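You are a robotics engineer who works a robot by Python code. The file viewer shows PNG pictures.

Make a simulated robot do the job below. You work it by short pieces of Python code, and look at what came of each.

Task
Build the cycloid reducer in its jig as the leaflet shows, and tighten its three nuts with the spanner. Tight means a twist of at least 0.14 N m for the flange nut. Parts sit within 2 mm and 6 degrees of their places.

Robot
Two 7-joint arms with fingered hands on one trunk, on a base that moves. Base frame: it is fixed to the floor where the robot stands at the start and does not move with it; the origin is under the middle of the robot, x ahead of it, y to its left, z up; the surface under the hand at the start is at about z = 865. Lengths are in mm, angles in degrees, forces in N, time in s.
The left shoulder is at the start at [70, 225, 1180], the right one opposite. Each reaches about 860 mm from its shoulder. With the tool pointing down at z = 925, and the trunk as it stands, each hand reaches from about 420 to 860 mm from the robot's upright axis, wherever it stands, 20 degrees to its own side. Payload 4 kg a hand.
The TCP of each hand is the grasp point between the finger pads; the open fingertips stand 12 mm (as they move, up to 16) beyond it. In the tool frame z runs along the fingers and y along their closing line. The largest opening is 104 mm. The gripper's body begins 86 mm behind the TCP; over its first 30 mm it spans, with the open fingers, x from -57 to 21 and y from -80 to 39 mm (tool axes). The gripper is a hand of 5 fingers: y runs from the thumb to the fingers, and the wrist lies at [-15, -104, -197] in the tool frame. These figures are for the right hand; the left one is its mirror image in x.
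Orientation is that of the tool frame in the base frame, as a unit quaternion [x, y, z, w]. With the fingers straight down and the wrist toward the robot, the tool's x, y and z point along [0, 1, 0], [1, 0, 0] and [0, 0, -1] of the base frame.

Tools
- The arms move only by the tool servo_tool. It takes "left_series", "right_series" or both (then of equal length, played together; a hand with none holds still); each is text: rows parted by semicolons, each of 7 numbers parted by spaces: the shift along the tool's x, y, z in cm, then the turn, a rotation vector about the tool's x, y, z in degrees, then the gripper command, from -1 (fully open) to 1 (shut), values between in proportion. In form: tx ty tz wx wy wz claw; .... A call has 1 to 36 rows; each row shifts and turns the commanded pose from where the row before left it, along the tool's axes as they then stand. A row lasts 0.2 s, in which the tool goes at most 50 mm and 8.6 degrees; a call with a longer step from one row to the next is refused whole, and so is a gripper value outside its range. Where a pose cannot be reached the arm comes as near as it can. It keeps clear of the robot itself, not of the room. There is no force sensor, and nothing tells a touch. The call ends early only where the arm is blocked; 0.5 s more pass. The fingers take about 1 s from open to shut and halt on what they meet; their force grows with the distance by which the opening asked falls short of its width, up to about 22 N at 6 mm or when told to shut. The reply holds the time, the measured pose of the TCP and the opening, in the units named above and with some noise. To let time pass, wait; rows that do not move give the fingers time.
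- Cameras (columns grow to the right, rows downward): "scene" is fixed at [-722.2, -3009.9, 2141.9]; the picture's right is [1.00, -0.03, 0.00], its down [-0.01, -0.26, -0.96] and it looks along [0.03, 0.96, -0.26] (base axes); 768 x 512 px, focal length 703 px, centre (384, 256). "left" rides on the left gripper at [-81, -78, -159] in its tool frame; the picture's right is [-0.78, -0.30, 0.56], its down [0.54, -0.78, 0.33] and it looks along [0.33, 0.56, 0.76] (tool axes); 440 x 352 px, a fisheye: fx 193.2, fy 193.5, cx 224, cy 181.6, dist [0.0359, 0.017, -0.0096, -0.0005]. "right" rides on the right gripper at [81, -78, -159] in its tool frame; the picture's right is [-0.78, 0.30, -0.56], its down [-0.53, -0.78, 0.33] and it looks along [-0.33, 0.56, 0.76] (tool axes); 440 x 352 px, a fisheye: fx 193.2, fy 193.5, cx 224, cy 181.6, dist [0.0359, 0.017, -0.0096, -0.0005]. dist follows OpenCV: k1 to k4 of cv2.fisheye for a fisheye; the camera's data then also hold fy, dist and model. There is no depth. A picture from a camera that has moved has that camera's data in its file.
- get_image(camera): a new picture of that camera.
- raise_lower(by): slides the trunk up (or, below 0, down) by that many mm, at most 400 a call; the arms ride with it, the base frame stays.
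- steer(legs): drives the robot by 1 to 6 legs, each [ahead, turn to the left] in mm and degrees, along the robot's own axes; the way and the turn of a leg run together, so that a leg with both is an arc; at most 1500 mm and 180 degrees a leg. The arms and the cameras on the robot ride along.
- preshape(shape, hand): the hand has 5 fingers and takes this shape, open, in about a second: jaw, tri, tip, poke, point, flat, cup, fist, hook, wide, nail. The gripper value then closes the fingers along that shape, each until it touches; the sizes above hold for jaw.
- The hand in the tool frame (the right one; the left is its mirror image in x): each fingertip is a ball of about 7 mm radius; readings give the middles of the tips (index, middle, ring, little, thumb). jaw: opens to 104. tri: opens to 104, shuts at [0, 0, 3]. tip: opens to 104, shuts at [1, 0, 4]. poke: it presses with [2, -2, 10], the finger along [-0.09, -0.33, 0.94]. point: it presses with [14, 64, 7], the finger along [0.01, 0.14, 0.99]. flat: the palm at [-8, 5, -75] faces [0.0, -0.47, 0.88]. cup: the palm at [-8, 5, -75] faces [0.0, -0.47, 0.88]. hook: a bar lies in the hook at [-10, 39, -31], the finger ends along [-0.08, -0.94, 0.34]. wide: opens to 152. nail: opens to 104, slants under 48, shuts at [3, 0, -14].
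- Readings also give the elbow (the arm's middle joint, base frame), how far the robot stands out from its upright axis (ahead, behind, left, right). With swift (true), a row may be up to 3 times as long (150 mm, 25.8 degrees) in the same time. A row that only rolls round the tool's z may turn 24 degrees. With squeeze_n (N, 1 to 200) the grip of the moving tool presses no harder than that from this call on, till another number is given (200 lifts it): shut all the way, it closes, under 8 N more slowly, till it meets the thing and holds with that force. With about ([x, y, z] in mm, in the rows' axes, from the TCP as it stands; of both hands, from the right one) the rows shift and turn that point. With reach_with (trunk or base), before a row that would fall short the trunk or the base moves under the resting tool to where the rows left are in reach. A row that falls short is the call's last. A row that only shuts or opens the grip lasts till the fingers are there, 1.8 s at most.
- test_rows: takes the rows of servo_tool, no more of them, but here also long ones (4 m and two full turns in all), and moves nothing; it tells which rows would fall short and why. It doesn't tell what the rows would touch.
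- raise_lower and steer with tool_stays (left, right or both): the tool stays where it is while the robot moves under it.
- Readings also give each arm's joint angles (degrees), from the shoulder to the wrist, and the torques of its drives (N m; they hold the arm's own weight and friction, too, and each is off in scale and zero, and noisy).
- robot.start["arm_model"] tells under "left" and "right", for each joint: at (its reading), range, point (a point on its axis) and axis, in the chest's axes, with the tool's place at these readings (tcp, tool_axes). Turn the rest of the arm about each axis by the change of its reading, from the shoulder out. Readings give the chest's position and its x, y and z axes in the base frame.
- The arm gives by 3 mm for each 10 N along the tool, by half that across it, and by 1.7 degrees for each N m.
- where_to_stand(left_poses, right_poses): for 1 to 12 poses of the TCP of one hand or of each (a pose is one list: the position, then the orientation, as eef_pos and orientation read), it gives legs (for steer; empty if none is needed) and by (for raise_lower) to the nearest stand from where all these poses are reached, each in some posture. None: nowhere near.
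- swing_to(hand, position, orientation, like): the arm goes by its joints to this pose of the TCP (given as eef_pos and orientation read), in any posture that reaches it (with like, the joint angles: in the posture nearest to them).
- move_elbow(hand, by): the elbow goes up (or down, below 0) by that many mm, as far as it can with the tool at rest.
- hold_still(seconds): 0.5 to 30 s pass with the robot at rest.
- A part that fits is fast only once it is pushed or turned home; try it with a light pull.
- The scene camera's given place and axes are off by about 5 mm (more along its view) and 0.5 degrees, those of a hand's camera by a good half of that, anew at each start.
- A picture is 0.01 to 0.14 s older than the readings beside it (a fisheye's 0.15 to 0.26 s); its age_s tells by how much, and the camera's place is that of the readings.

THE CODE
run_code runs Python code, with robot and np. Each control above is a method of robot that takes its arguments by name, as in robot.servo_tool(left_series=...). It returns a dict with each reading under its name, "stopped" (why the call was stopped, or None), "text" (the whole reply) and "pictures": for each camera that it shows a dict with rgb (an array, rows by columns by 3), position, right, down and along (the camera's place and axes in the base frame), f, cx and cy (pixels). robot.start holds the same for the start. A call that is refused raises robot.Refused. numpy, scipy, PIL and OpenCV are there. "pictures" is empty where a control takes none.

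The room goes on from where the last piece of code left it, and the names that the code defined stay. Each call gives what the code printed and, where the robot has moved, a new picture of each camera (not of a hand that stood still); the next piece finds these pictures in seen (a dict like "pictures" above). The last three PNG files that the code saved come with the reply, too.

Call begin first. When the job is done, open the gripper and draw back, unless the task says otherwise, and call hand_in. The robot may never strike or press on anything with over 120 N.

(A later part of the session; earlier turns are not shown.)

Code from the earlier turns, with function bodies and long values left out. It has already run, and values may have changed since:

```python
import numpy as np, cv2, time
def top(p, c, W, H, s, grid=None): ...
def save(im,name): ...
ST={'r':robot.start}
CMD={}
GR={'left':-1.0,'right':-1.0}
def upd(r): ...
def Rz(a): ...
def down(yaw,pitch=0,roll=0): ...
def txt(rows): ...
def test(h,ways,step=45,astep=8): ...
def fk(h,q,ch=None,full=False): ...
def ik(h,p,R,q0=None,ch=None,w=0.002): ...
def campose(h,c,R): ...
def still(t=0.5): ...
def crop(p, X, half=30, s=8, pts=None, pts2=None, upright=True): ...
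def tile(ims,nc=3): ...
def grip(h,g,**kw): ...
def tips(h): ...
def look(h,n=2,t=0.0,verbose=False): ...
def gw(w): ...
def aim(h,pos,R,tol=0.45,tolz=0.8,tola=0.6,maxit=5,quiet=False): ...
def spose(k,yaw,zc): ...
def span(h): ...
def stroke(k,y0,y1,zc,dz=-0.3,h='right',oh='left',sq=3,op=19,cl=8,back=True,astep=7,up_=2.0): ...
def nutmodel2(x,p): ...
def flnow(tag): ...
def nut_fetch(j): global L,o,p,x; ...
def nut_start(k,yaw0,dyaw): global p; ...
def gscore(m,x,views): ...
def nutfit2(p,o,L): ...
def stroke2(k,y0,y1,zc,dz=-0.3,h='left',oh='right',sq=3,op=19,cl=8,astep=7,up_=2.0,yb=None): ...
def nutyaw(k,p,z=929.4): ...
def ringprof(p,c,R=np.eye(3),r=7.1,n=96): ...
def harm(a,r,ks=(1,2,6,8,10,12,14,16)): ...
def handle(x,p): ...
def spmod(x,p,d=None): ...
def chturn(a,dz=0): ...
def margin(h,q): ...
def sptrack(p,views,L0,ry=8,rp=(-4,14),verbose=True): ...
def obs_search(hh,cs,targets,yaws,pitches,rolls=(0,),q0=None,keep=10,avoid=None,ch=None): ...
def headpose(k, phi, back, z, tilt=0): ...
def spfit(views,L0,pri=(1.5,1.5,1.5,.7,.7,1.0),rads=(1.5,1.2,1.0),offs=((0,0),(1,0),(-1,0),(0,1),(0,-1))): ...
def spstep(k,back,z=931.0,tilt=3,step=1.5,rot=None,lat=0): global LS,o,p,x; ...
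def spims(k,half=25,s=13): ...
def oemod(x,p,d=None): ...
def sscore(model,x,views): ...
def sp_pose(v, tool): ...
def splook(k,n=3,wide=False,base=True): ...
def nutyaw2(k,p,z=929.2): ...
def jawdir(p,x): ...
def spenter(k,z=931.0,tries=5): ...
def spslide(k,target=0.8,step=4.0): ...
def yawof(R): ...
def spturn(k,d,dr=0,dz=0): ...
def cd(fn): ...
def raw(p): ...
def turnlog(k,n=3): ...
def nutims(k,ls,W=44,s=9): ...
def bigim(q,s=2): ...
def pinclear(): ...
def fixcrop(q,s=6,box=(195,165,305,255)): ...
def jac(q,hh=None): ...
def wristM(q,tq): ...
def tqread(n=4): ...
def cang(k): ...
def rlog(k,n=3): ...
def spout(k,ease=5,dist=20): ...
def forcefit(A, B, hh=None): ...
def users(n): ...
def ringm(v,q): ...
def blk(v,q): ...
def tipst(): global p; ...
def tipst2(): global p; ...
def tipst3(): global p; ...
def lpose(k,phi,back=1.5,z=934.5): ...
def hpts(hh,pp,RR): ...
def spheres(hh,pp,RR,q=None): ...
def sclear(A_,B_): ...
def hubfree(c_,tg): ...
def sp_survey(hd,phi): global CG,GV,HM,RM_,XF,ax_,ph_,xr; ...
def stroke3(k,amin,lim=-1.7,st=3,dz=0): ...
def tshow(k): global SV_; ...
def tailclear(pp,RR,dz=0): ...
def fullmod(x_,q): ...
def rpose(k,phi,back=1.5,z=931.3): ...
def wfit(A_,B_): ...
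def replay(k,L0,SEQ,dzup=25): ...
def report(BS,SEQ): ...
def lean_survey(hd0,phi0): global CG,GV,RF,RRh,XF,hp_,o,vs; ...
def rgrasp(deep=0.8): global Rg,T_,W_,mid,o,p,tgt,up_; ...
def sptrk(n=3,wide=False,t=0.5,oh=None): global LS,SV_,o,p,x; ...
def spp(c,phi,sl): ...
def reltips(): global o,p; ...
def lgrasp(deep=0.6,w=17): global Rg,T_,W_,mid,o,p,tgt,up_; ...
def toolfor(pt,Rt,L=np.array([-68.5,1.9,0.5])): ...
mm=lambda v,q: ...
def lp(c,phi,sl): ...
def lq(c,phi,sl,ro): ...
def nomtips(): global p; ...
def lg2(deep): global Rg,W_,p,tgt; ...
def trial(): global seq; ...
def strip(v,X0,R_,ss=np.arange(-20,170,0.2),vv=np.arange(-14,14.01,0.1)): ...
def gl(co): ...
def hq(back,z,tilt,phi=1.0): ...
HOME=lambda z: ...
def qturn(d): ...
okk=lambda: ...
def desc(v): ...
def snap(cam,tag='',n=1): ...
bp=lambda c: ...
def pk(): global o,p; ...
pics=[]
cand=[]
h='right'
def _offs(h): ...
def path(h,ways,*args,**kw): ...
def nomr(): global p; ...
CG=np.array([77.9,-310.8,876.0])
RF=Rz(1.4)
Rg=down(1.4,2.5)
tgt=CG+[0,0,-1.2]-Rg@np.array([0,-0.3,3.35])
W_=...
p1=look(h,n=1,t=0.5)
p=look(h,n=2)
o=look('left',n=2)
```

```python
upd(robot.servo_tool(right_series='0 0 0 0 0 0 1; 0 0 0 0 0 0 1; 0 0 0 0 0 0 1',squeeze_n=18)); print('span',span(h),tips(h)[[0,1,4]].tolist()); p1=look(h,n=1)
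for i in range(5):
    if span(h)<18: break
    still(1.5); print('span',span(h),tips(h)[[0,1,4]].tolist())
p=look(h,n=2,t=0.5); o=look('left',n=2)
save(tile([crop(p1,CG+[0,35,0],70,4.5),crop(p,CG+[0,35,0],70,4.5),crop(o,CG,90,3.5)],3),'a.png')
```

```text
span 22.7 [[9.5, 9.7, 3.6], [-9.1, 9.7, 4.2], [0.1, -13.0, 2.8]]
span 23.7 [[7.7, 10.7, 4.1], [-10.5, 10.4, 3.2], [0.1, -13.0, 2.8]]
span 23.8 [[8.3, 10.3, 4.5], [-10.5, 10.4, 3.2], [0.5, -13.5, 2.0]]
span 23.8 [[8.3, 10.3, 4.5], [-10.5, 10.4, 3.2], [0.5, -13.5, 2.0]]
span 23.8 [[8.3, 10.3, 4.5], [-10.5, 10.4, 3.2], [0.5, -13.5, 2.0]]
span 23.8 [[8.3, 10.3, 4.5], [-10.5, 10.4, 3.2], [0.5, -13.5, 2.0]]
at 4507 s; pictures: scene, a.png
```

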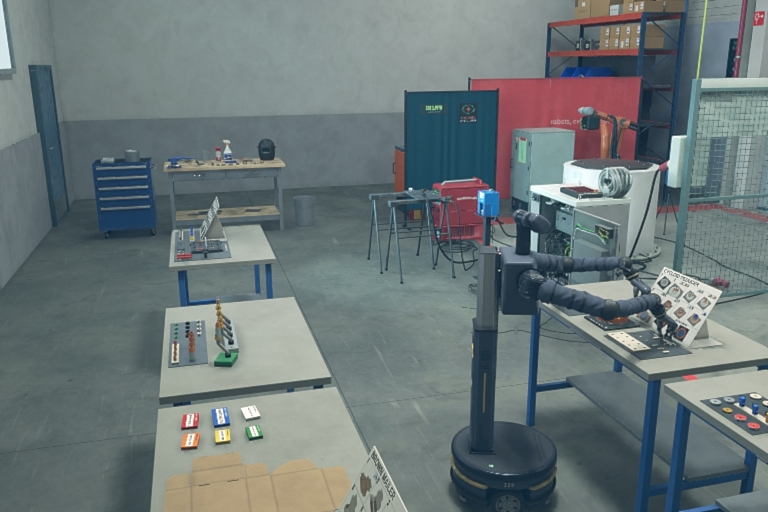

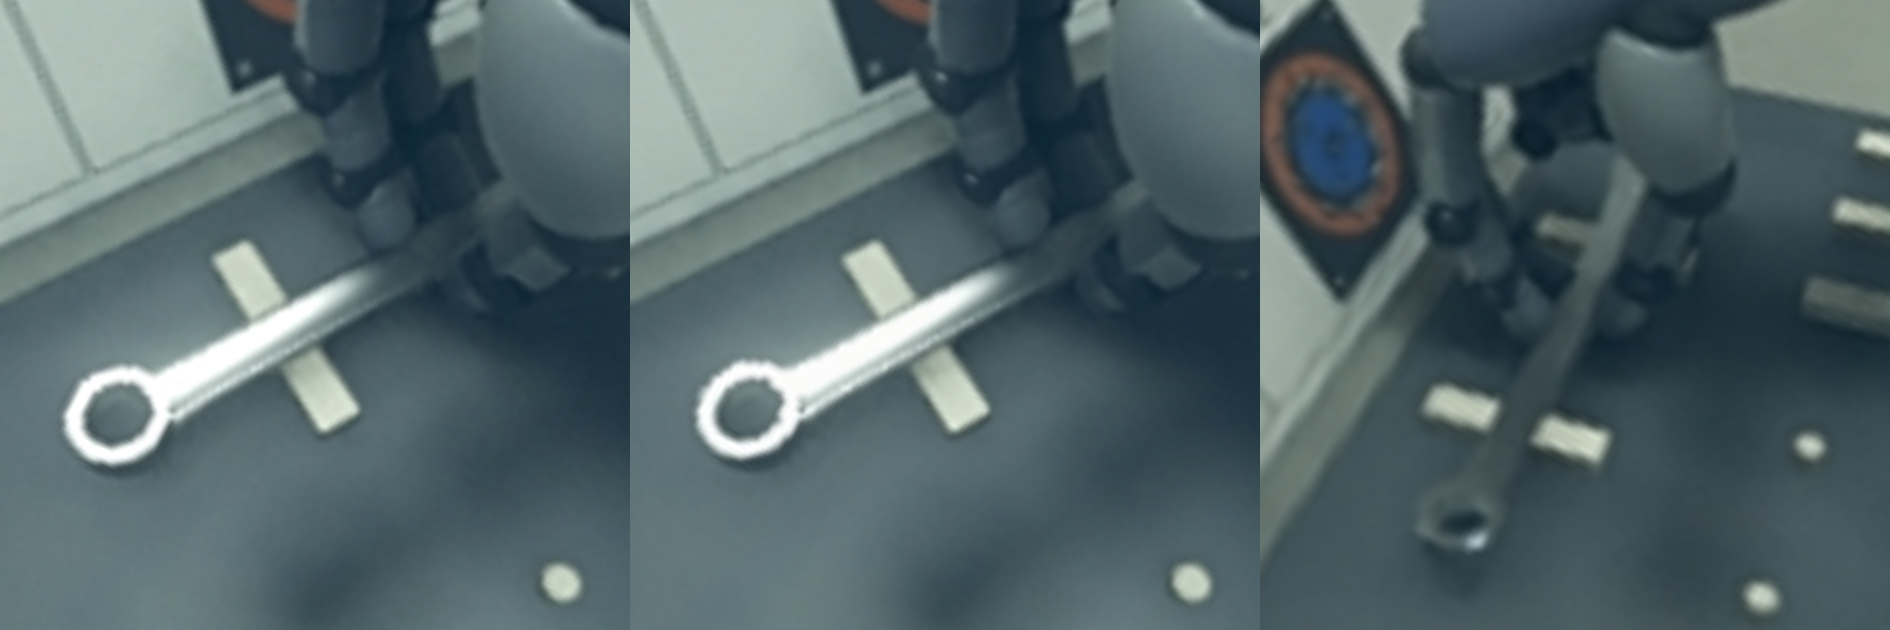

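```python
upd(robot.servo_tool(right_series='0 0 0 0 0 0 1',squeeze_n=8))
CMD[h]=p['tool']; a_t,R_t=p['tool']; print(np.round(a_t,1))
Q=Rz(86.5); Rb2=Q@R_t; off=a_t-np.array([77.9,-310.8,a_t[2]-2.2])
tb=np.array([28.0,-264.0,879.3])+Q@off; print(np.round(tb,1))
ways=[(a_t+[0,0,14],R_t,None,5),(np.array([50,-290,a_t[2]+18]),Rz(40)@R_t,None,6),(tb+[0,0,14],Rb2,None,6),(tb+[0,0,2.5],Rb2,None,3)]
print(test(h,[w_[:2] for w_ in ways])[:80],[round(sclear(spheres('left',*CMD['left']),spheres(h,*w_[:2]))) for w_ in ways])
path(h,ways,astep=5,clear=3)
p=look(h,n=2,t=0.5); o=look('left',n=2); print('span',span(h),np.round(p['tool'][0]-CMD[h][0],1))
save(tile([crop(v,np.array([25,-264,879.]),105,3.6) for v in (p,o)],2),'a.png')
```

```text
[  77.6 -310.7  881.5]
[  27.9 -264.3  881.5]
every row is in reach
right fingertips at the last pose, as now bent (base frame [112, 142, 112, 114]
span 24.0 [-0.  -0.6  1.2]
at 4514 s; pictures: scene, right, a.png
```

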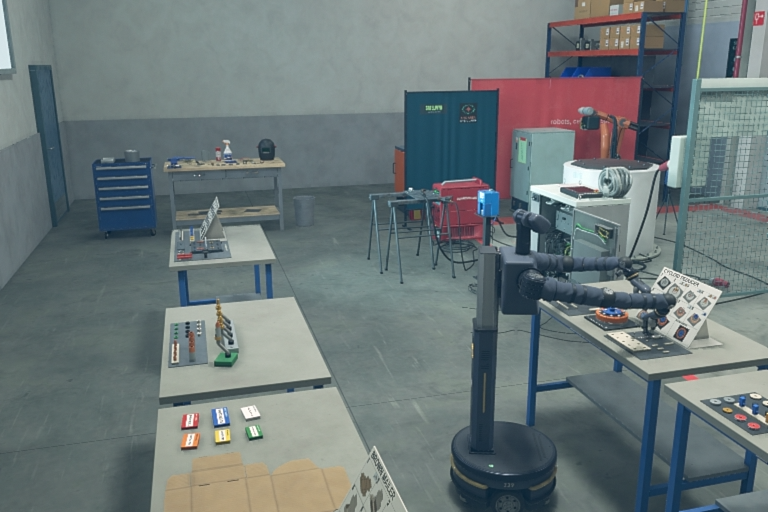

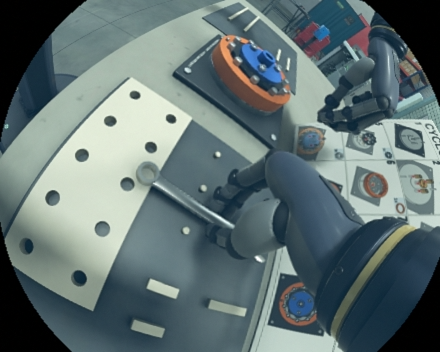

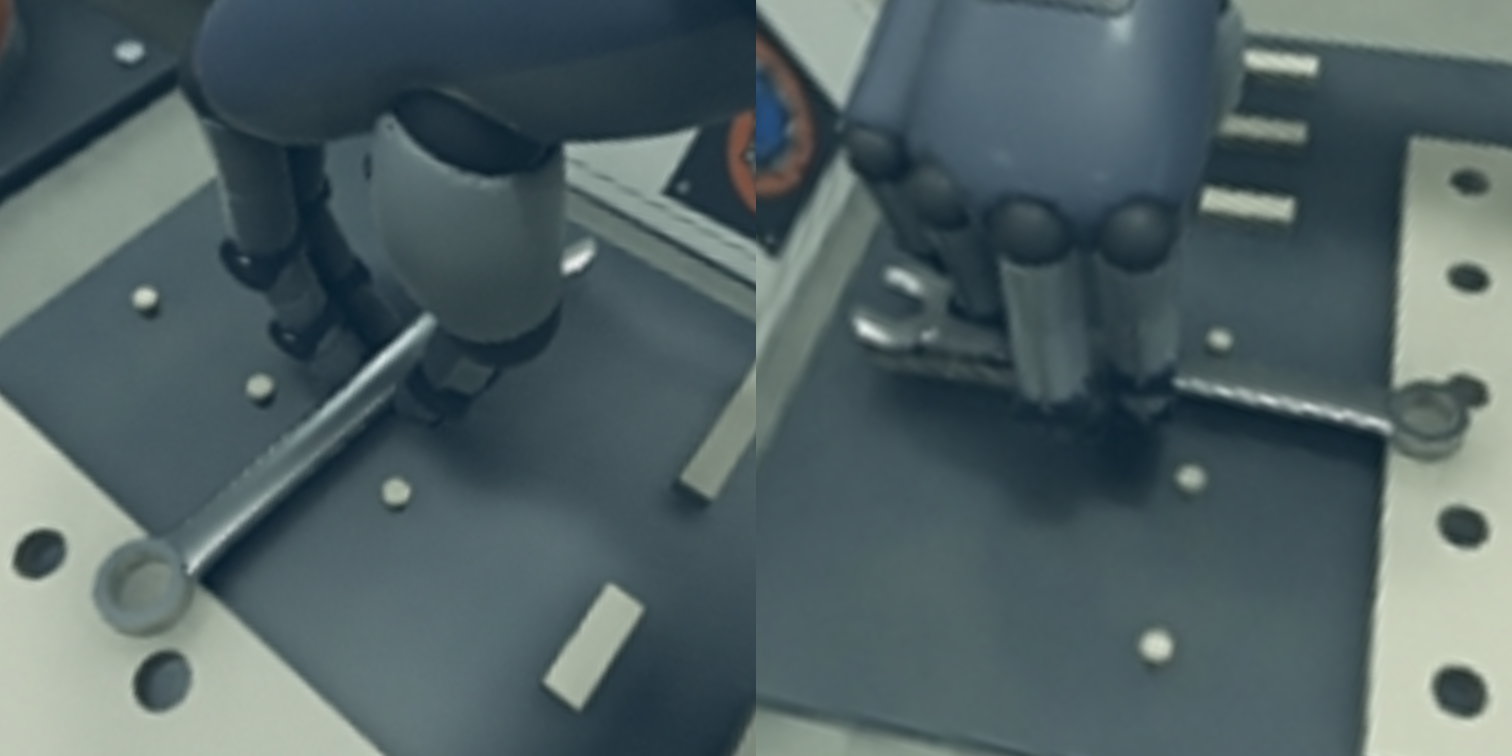

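```python
CMD[h]=p['tool']
path(h,[(CMD[h][0]+[0,0,-2],None,None,1.5)],clear=3); grip(h,gw(19)); still()
path(h,[(CMD[h][0]+[0,0,20],None,None,5)],clear=3)
p=look(h,n=3,t=0.5); o=look('left',n=3)
save(tile([top(v,np.array([25,-264,879.5]),70,200,4.5,grid=10) for v in (p,o)],2),'a.png')
```

```text
at 4519 s; pictures: scene, right, a.png
```

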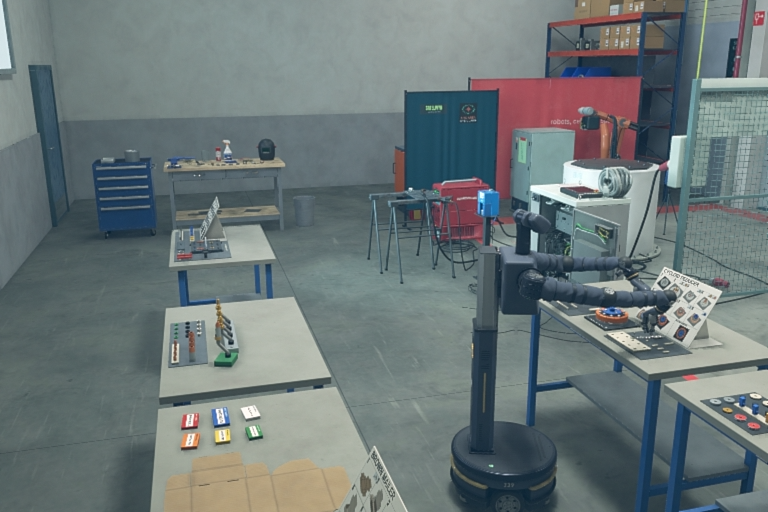

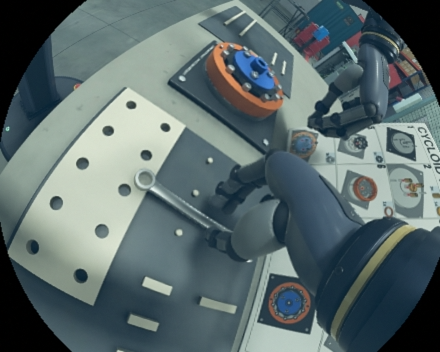

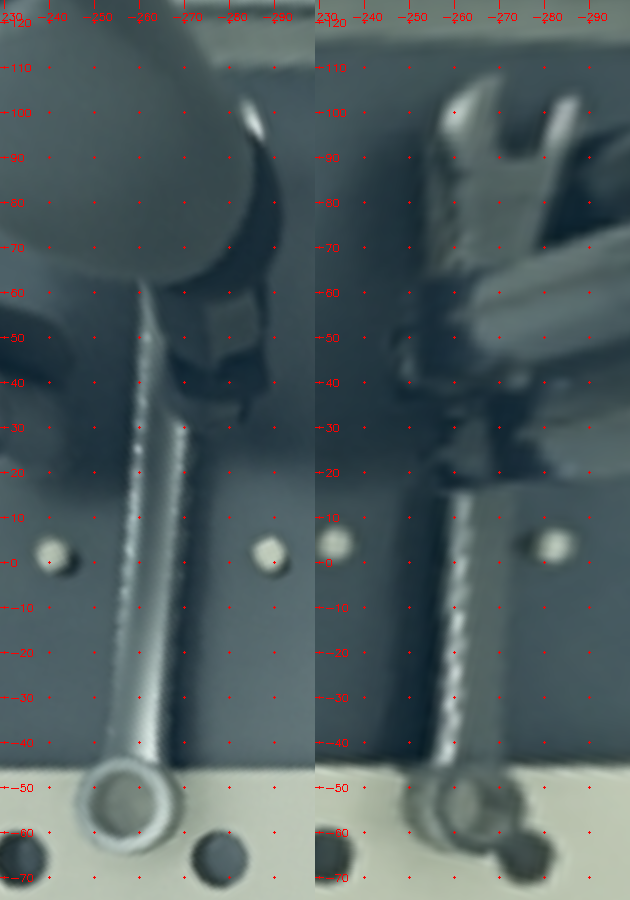

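```python
CG=np.array([28.3,-265.3,880.0]); RF=Rz(86.2); CMD[h]=p['tool']
Rg=down(86.2,8.3); tgt=CG+[0,0,-2.2]-Rg@np.array([0,-0.3,3.35]); print(ik(h,tgt,Rg)[1])
path(h,[(tgt+[0,0,20],Rg,None,8)],step=15,astep=4,clear=3)
p=look(h,n=2,t=0.5); CMD[h]=p['tool']; path(h,[(tgt+[0,0,10],Rg,None,3),(tgt+[0,0,3],Rg,None,3)],clear=0)
W_=nomr()
for i in range(5):
    e_=np.array([(W_[:2,0].mean()+W_[2,0])/2,W_[:,1].mean(),W_[:2,2].mean()+4.7])
    if abs(e_[2])<0.4 and abs(e_[0])<1.0 and abs(e_[1])<1.0: break
    path(h,[(CMD[h][0]-RF@e_*(1 if i==0 else 0.7),None,None,1.5)],clear=0); W_=nomr()
CMD[h]=p['tool']
grip(h,1,squeeze_n=7); print('span',span(h),tips(h)[[0,1,4]].tolist()); p1=look(h,n=1)
for i in range(4):
    if span(h)<17: break
    still(1.5); print('span',span(h),tips(h)[[0,1,4]].tolist())
p=look(h,n=2,t=0.5); o=look('left',n=2)
save(tile([crop(v,np.array([25,-264,882.]),105,3) for v in (p1,p,o)],3),'a.png')
```

```text
0.01
closed tips would be [[11.56, 8.21, -0.86], [11.63, -9.19, -1.06], [-12.42, -0.38, 3.8]]
closed tips would be [[11.57, 8.48, -5.21], [11.62, -8.92, -5.42], [-12.42, -0.09, -0.57]]
closed tips would be [[13.16, 9.16, -4.5], [13.23, -8.24, -4.68], [-10.81, 0.57, 0.21]]
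closed tips would be [[12.32, 9.16, -4.65], [12.39, -8.24, -4.83], [-11.65, 0.56, 0.06]]
span 17.5 [[7.6, 8.9, 3.2], [-9.7, 8.9, 3.3], [-1.1, -8.6, 1.0]]
span 12.5 [[8.6, 6.0, 3.9], [-9.5, 6.7, 3.1], [1.0, -6.5, 2.4]]
at 4528 s; pictures: scene, right, a.png
```

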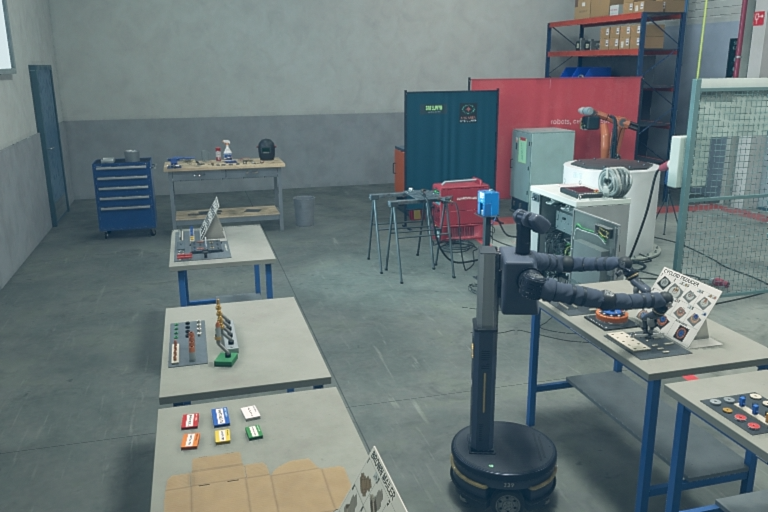

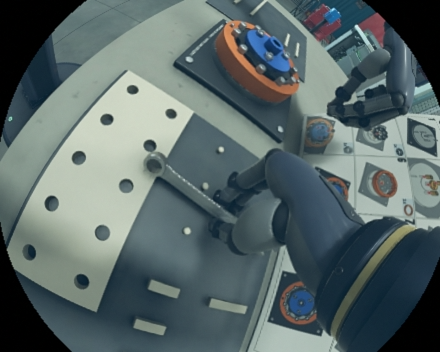

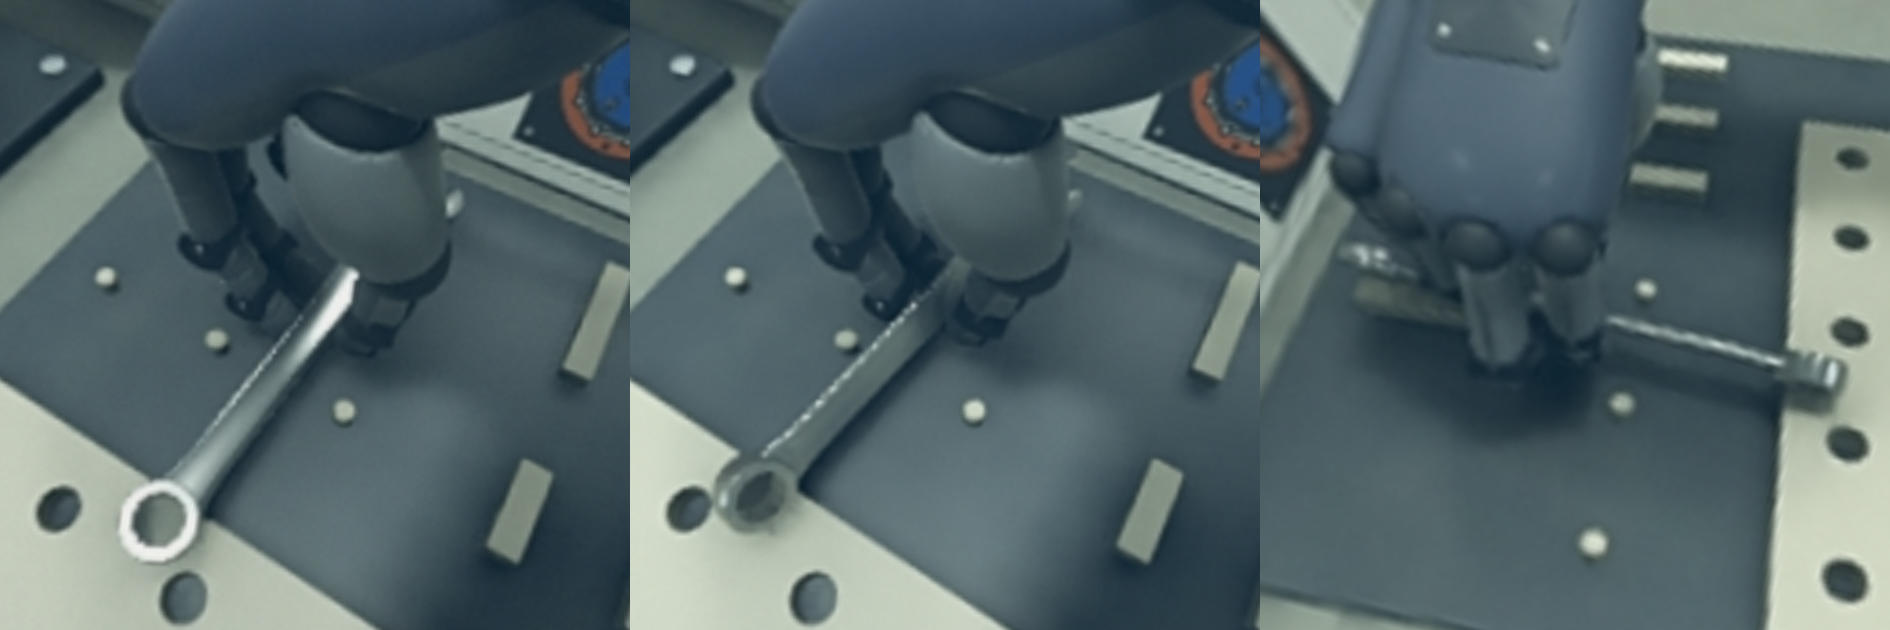

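```python
CMD[h]=p['tool']; print(np.round(CMD[h][0],1))
path(h,[(CMD[h][0]+[0,0,12],down(86.2,0),None,2)],astep=1.5,clear=0)
p1=look(h,n=1,t=0.5); still(2.0); p=look(h,n=2); o=look('left',n=2); print('span',span(h),tips(h)[[0,1,4]].tolist())
save(tile([crop(v,np.array([25,-264,892.]),105,3) for v in (p1,p,o)],3),'a.png')
```

```text
[  28.1 -264.3  880.5]
span 7.6 [[9.3, 3.5, 3.3], [-8.8, 4.4, 1.3], [-0.3, -4.1, 0.6]]
at 4532 s; pictures: scene, right, a.png
```

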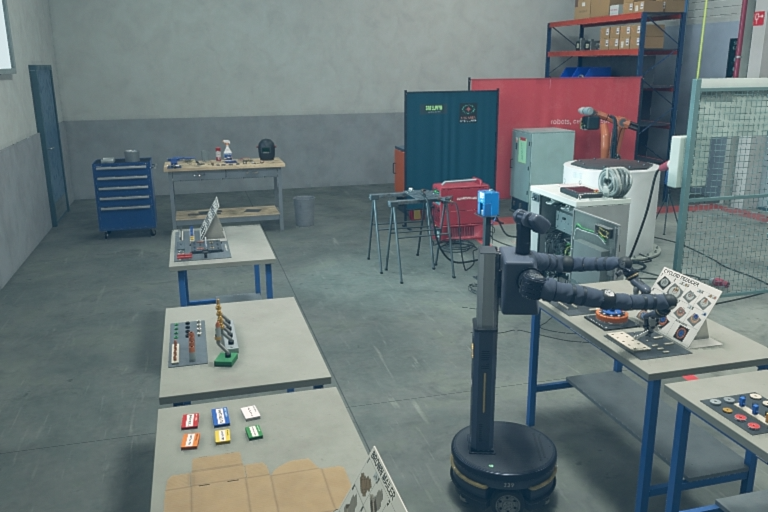

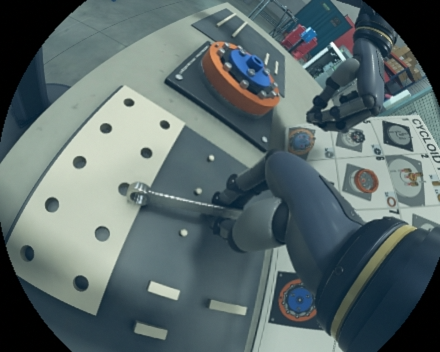

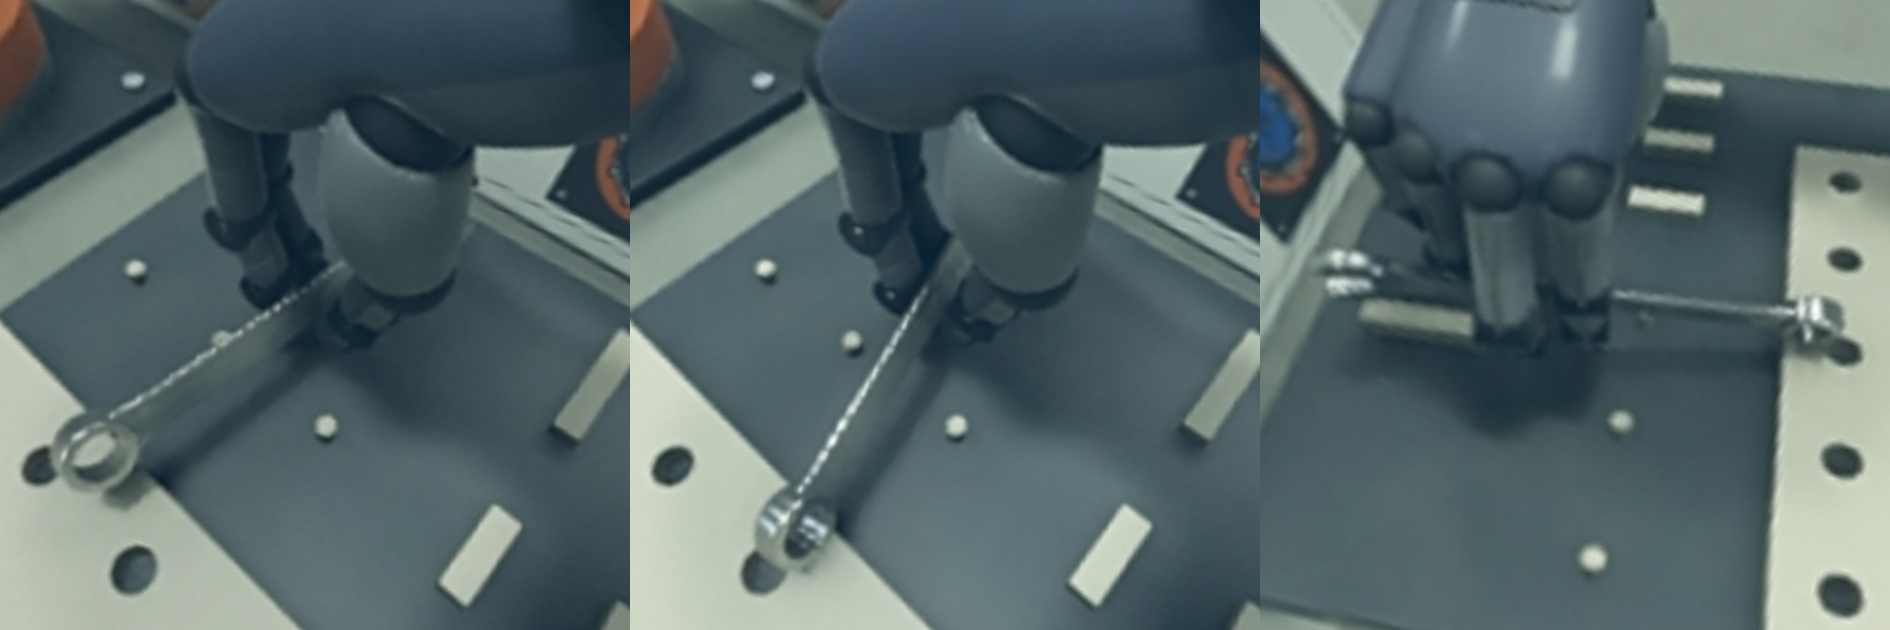

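```python
p=look(h,n=3,t=0.5); o=look('left',n=3); print(np.round(p['tool'][0],1),tips(h)[[0,1,4]].tolist())
save(tile([crop(p,np.array([-25,-266,895.]),50,6),crop(o,np.array([-25,-266,895.]),50,6),crop(o,np.array([75,-266,895.]),50,6)],3),'a.png')
```

```text
[  28.1 -265.   891.9] [[9.3, 3.5, 3.3], [-8.8, 4.4, 1.3], [-0.3, -4.1, 0.6]]
at 4533 s; pictures: scene, a.png
```

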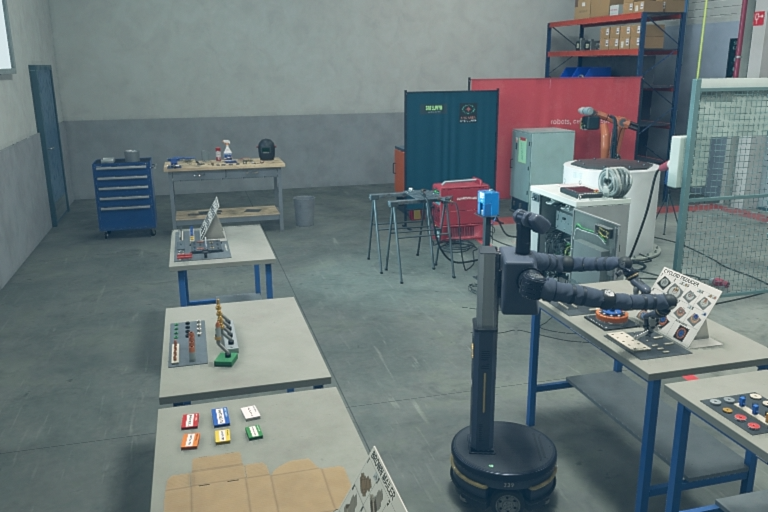

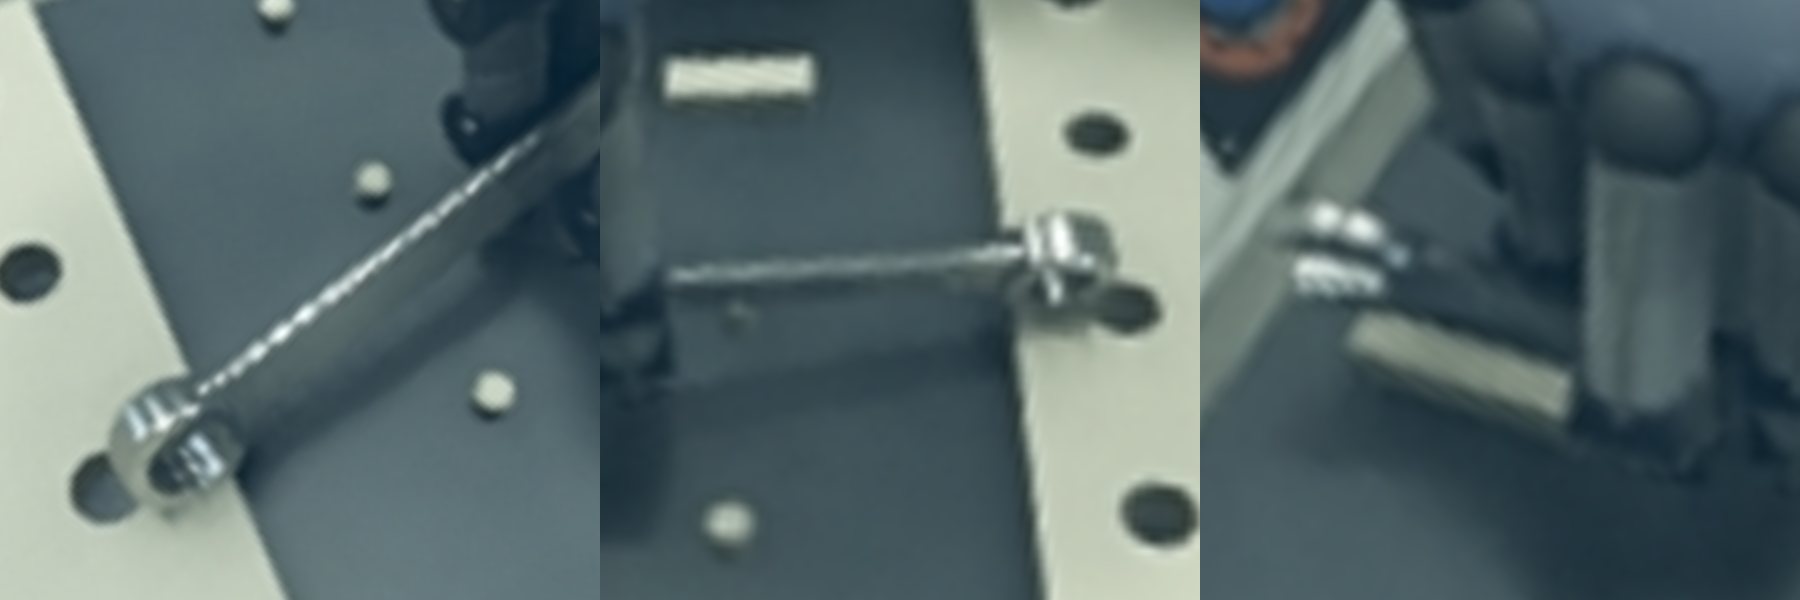

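```python
CMD[h]=p['tool']; piv=np.array([0,0,-6.]); Pv=CMD[h][0]+CMD[h][1]@piv+[0,2,-2]
ways=[(Pv-down(86.2,a)@piv,down(86.2,a),None,3) for a in (-14,-28,-40)]
print(test(h,[w_[:2] for w_ in ways])[:300]); qq,e_=ik(h,*ways[-1][:2]); print(np.round(qq),e_,np.round(fk(h,qq,None,full=True)[2][3:],0).tolist(),np.round(ways[-1][0],1))
```

```text
right hand would fall short: row 2, 3, 4, 5, 6 (row 2: the arm is stretched; short by 2.0 mm and 7.0 degrees; no clear posture reaches the last pose from here; it does with the base 100.0 mm ahead and 0.0 to the left; it does with the tool turned by [4.0, -23.0, -19.0] degrees about the base axes; w
[  70.    3.  -35.    7.  108.  -96. -108.] 32.16 [[-286.0, -357.0, 1082.0], [-201.0, -395.0, 1041.0], [-7.0, -456.0, 988.0], [0.0, -403.0, 974.0]] [  28.4 -259.1  891.3]
at 4533 s; pictures: scene
```

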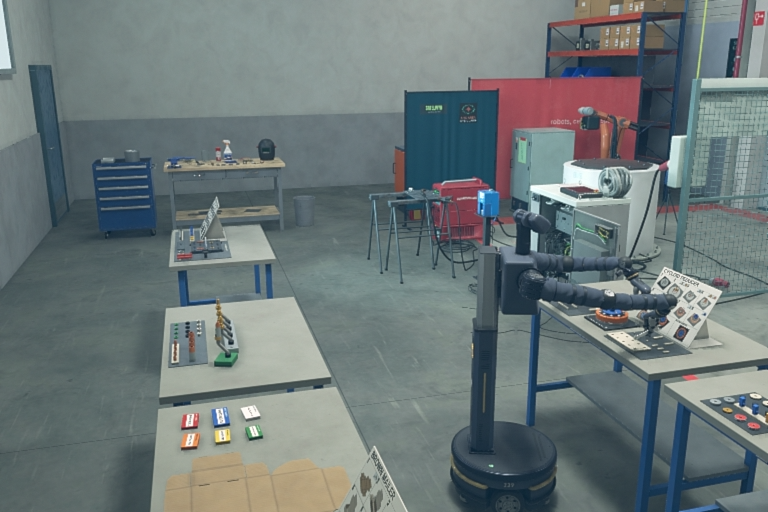

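```python
q_now=ST['r']['right_joint angles']; print(q_now)
for yw,c in ((86,(28,-262)),(70,(28,-262)),(55,(35,-270)),(40,(45,-280)),(20,(65,-295)),(0,(80,-310))):
    print(yw,[round(ik(h,np.array([*c,891.]),down(yw,a),q_now)[1],1) for a in (0,-15,-25,-35,-42)])
```

```text
[77.6, 0.2, -63.6, 18.4, 98.7, -86.3, -91.2]
86 [0.0, 6.3, 15.6, 26.4, 34.6]
70 [0.0, 0.0, 0.0, 0.0, 0.0]
55 [0.0, 0.0, 0.0, 0.0, 0.0]
40 [0.0, 0.0, 0.0, 0.0, 0.0]
20 [0.0, 0.0, 0.0, 0.0, 0.0]
0 [0.0, 0.0, 0.0, 0.0, 0.0]
at 4533 s; pictures: none, as the robot has not moved
```

```python
CMD[h]=p['tool']
ways=[(CMD[h][0]+[2,0,3],None,None,1.5),(np.array([42,-276,895.]),down(62),None,3),(np.array([62,-294,894.]),down(30),None,3),(np.array([80,-309,893.]),down(-2),None,3)]
path(h,ways,astep=2.5,clear=0)
p=look(h,n=3,t=0.5); o=look('left',n=3); print(np.round(p['tool'][0],1),tips(h)[[0,1,4]].tolist())
save(tile([crop(p,np.array([80,-275,895.]),80,4.5),crop(o,np.array([80,-305,895.]),90,4)],2),'a.png')
```

```text
[  80.6 -310.2  892.2] [[8.0, 4.5, 4.1], [-8.8, 4.4, 1.3], [-0.3, -4.1, 0.6]]
at 4542 s; pictures: scene, right, a.png
```

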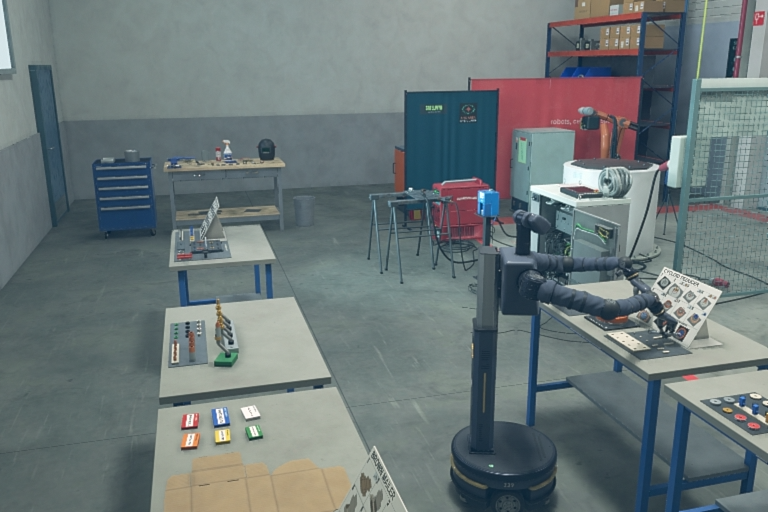

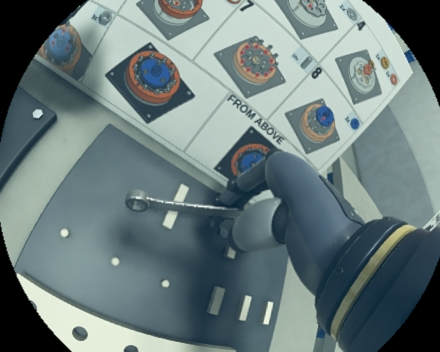

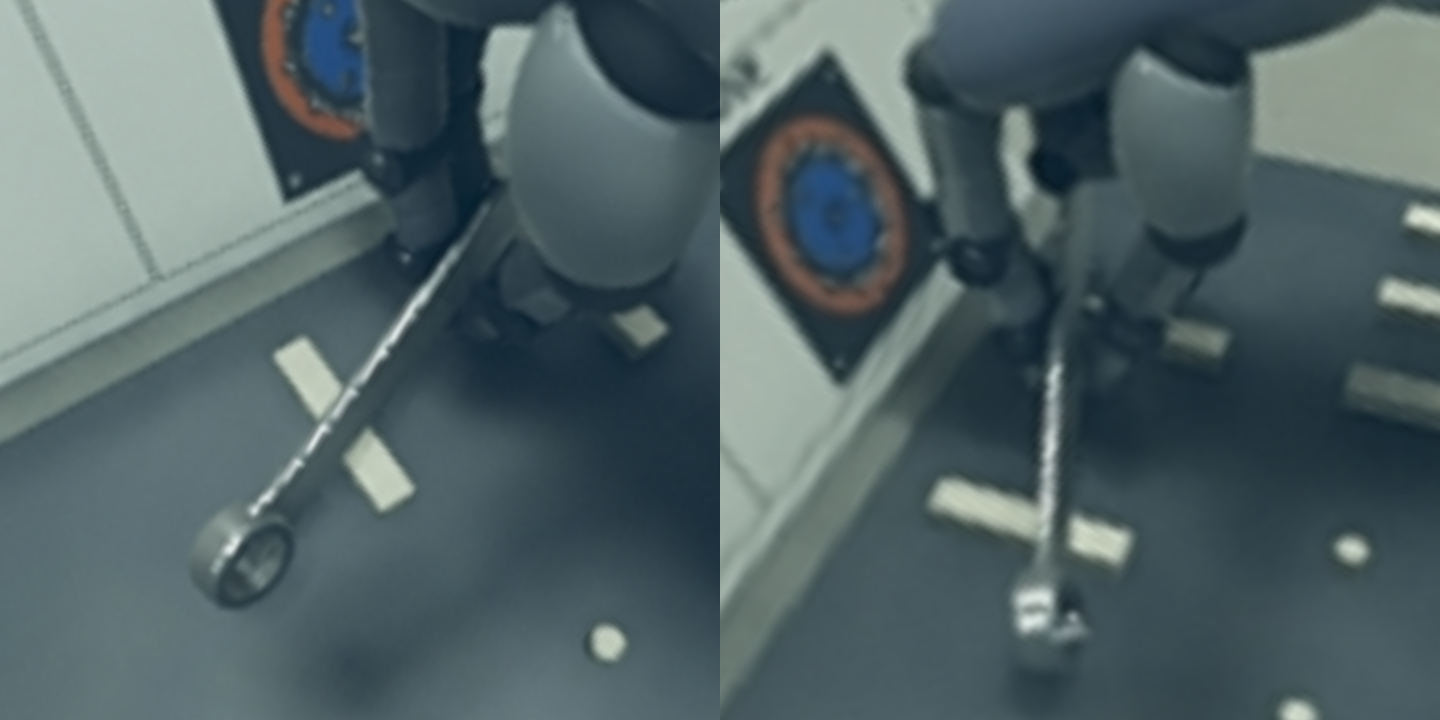

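```python
CMD[h]=p['tool']; piv=np.array([0,0,-6.]); Pv=CMD[h][0]+CMD[h][1]@piv+[0,0,-3]
ways=[(Pv-down(y_,a)@piv,down(y_,a),None,3) for y_,a in ((-5,-14),(-8,-28),(-8,-40))]
print(test(h,[w_[:2] for w_ in ways])[:40],np.round(ways[-1][0],1),round(sclear(spheres('left',*CMD['left']),spheres(h,*ways[-1][:2]))))
qq,e_=ik(h,*ways[-1][:2],ST['r']['right_joint angles']); print(np.round(qq),np.round(fk(h,qq,None,full=True)[2][3:],0).tolist())
path(h,ways,astep=2.5,clear=0)
p=look(h,n=3,t=1.0); o=look('left',n=3); print(np.round(p['tool'][0],1),tips(h)[[0,1,4]].tolist())
save(tile([crop(p,np.array([80,-275,895.]),80,4.5),crop(o,np.array([80,-305,895.]),90,4)],2),'a.png')
```

```text
every row is in reach
right fingertips a [  84.5 -310.8  890.6] 142
[ 45.  23. -58.  83. -16. -40.  67.] [[-403.0, -430.0, 968.0], [-308.0, -396.0, 961.0], [-122.0, -297.0, 974.0], [-69.0, -305.0, 962.0]]
[  81.3 -310.7  891.2] [[7.9, 3.2, 3.4], [-8.8, 4.4, 1.3], [-0.3, -4.1, 0.6]]
at 4547 s; pictures: scene, right, a.png
```

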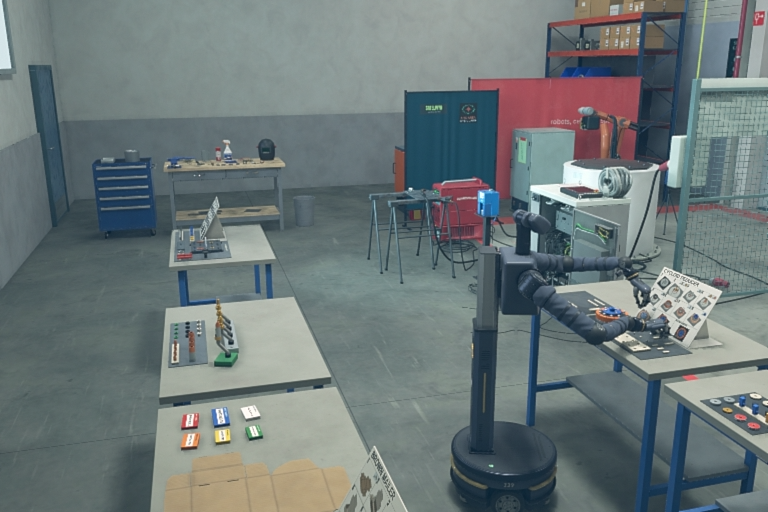

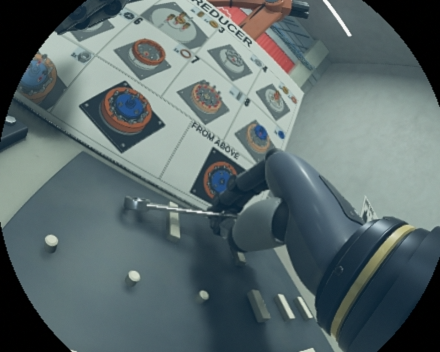

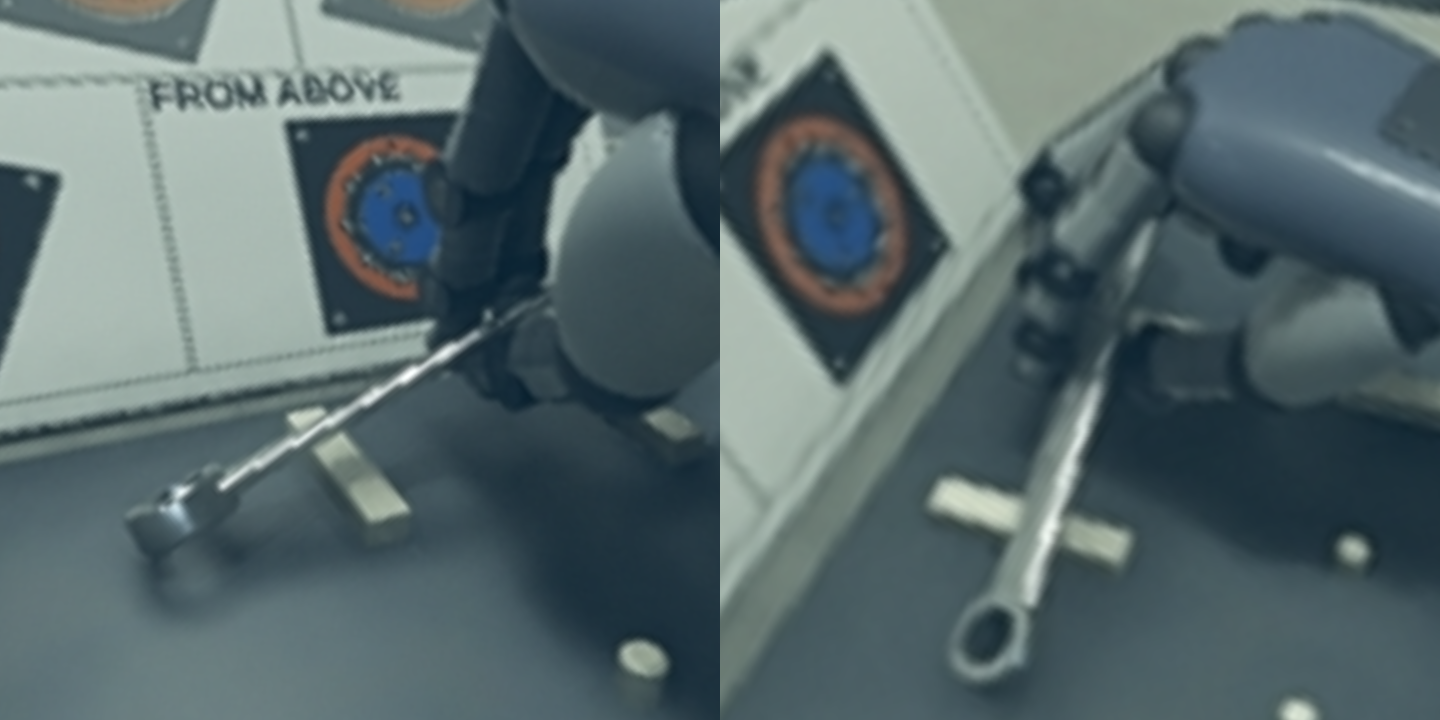

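```python
CMD[h]=p['tool']
path(h,[(np.array([77,-311,888.5]),down(-8,-30),None,2),(np.array([73,-311.5,886.3]),down(-7,-20),None,2)],astep=2,clear=0)
p1=look(h,n=1,t=0.5); o1=look('left',n=1); print(np.round(p1['tool'][0],1))
g1=gw(19); rows=[[0,0,0,0,0,0,g] for g in np.linspace(1,g1,10)[1:]]
upd(robot.servo_tool(right_series=txt(rows))); GR[h]=g1; still(1.0); print(span(h),tips(h)[[0,1,4]].tolist())
p=look(h,n=2); o=look('left',n=2)
save(tile([crop(p1,np.array([75,-275,885.]),80,4),crop(o1,np.array([75,-305,885.]),80,4),crop(p,np.array([75,-275,885.]),80,4),crop(o,np.array([75,-305,885.]),80,4)],2),'a.png')
```

```text
[  72.4 -312.3  886.7]
33.5 [[9.0, 16.8, 3.9], [-8.9, 15.2, 4.0], [-0.4, -16.7, 3.5]]
at 4553 s; pictures: scene, right, a.png
```

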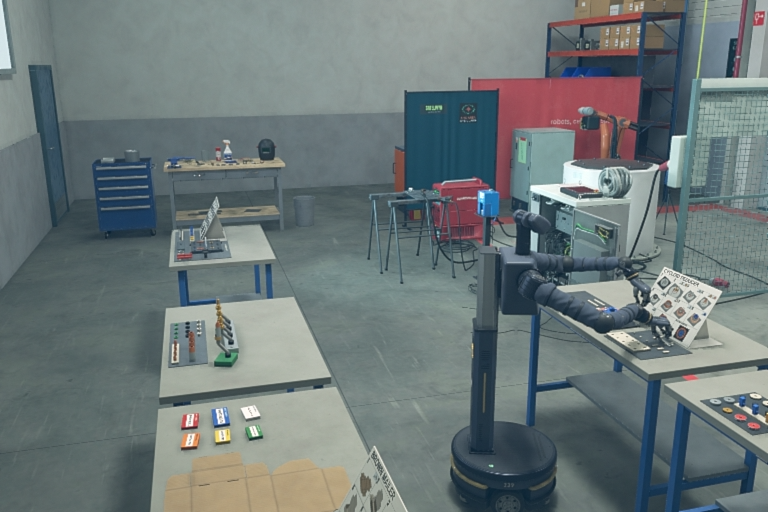

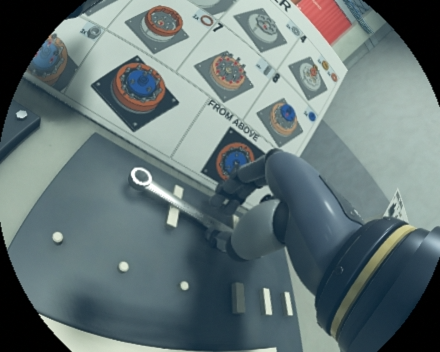

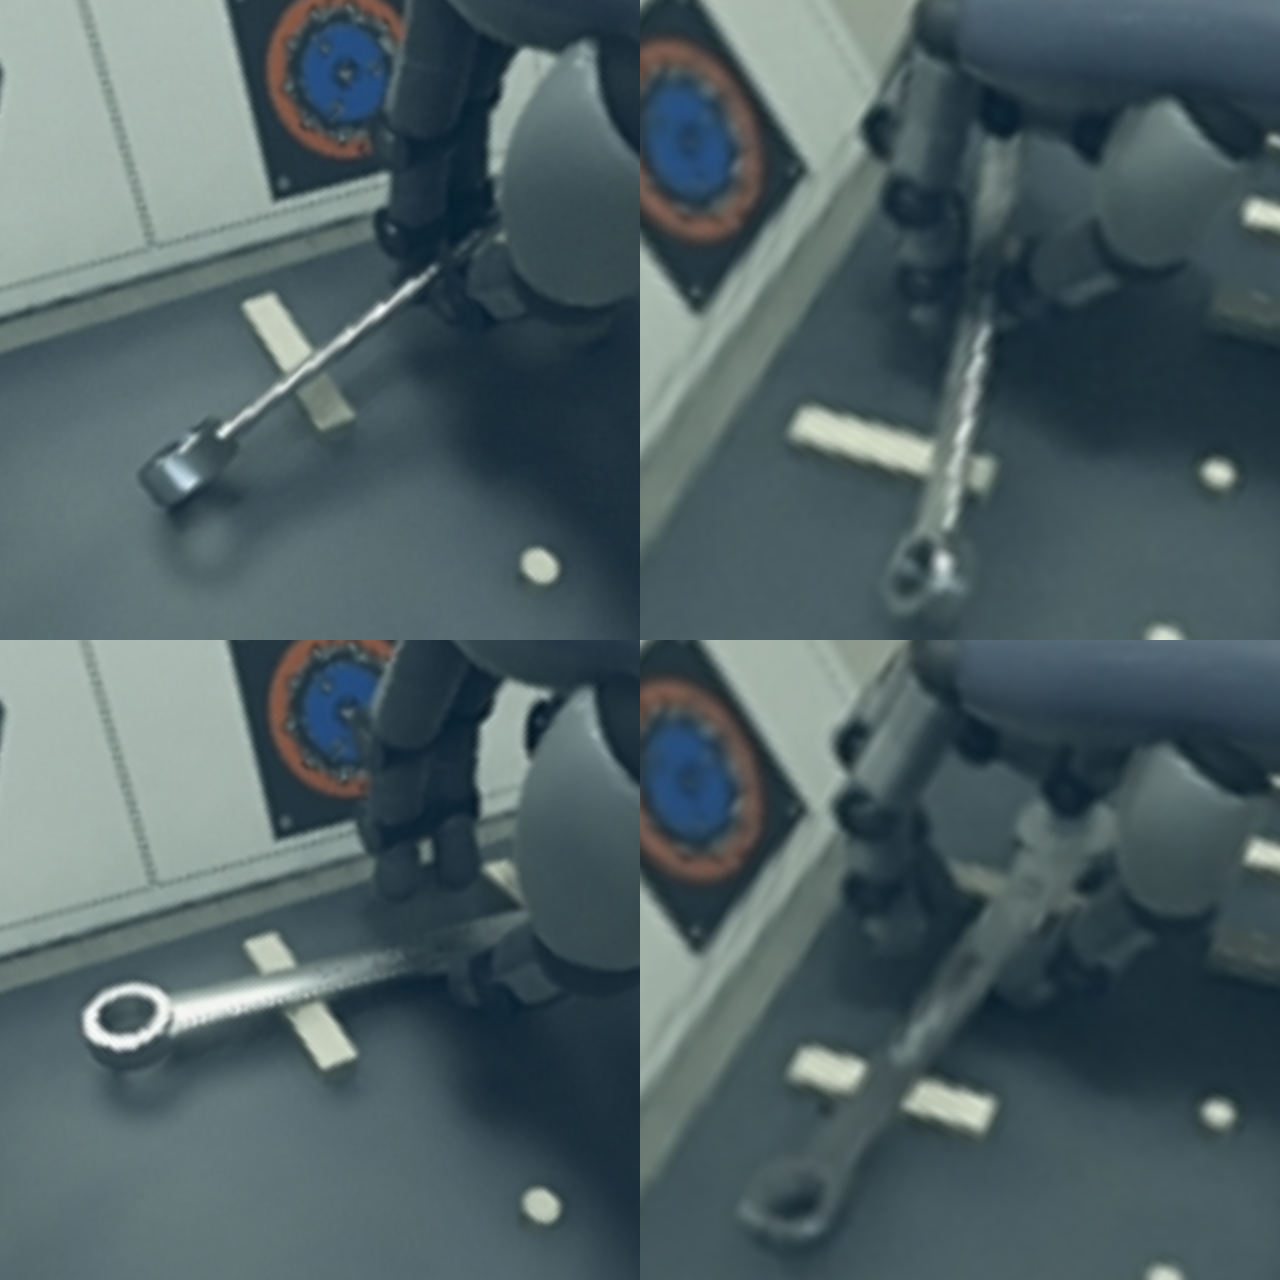

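```python
CMD[h]=p['tool']
path(h,[(CMD[h][0]+[-4,0,2],None,None,2),(CMD[h][0]+[-5,0,25],None,None,5),campose('right',[-5,-310,1105],down(10))],step=15,astep=5,clear=3)
p=look(h,n=3,t=0.5)
save(tile([top(v,np.array([75,-305,877]),200,80,5,grid=10) for v in (pics[cand[0][1]][1],p)],1),'a.png')
```

```text
loc 489 pts 61 edges 77 med 0.34 in 0.54 d [-2.16 -0.67  0.12  0.17  0.08 -0.31] sd [0.16 0.26 0.26]
at 4556 s; pictures: scene, right, a.png
```

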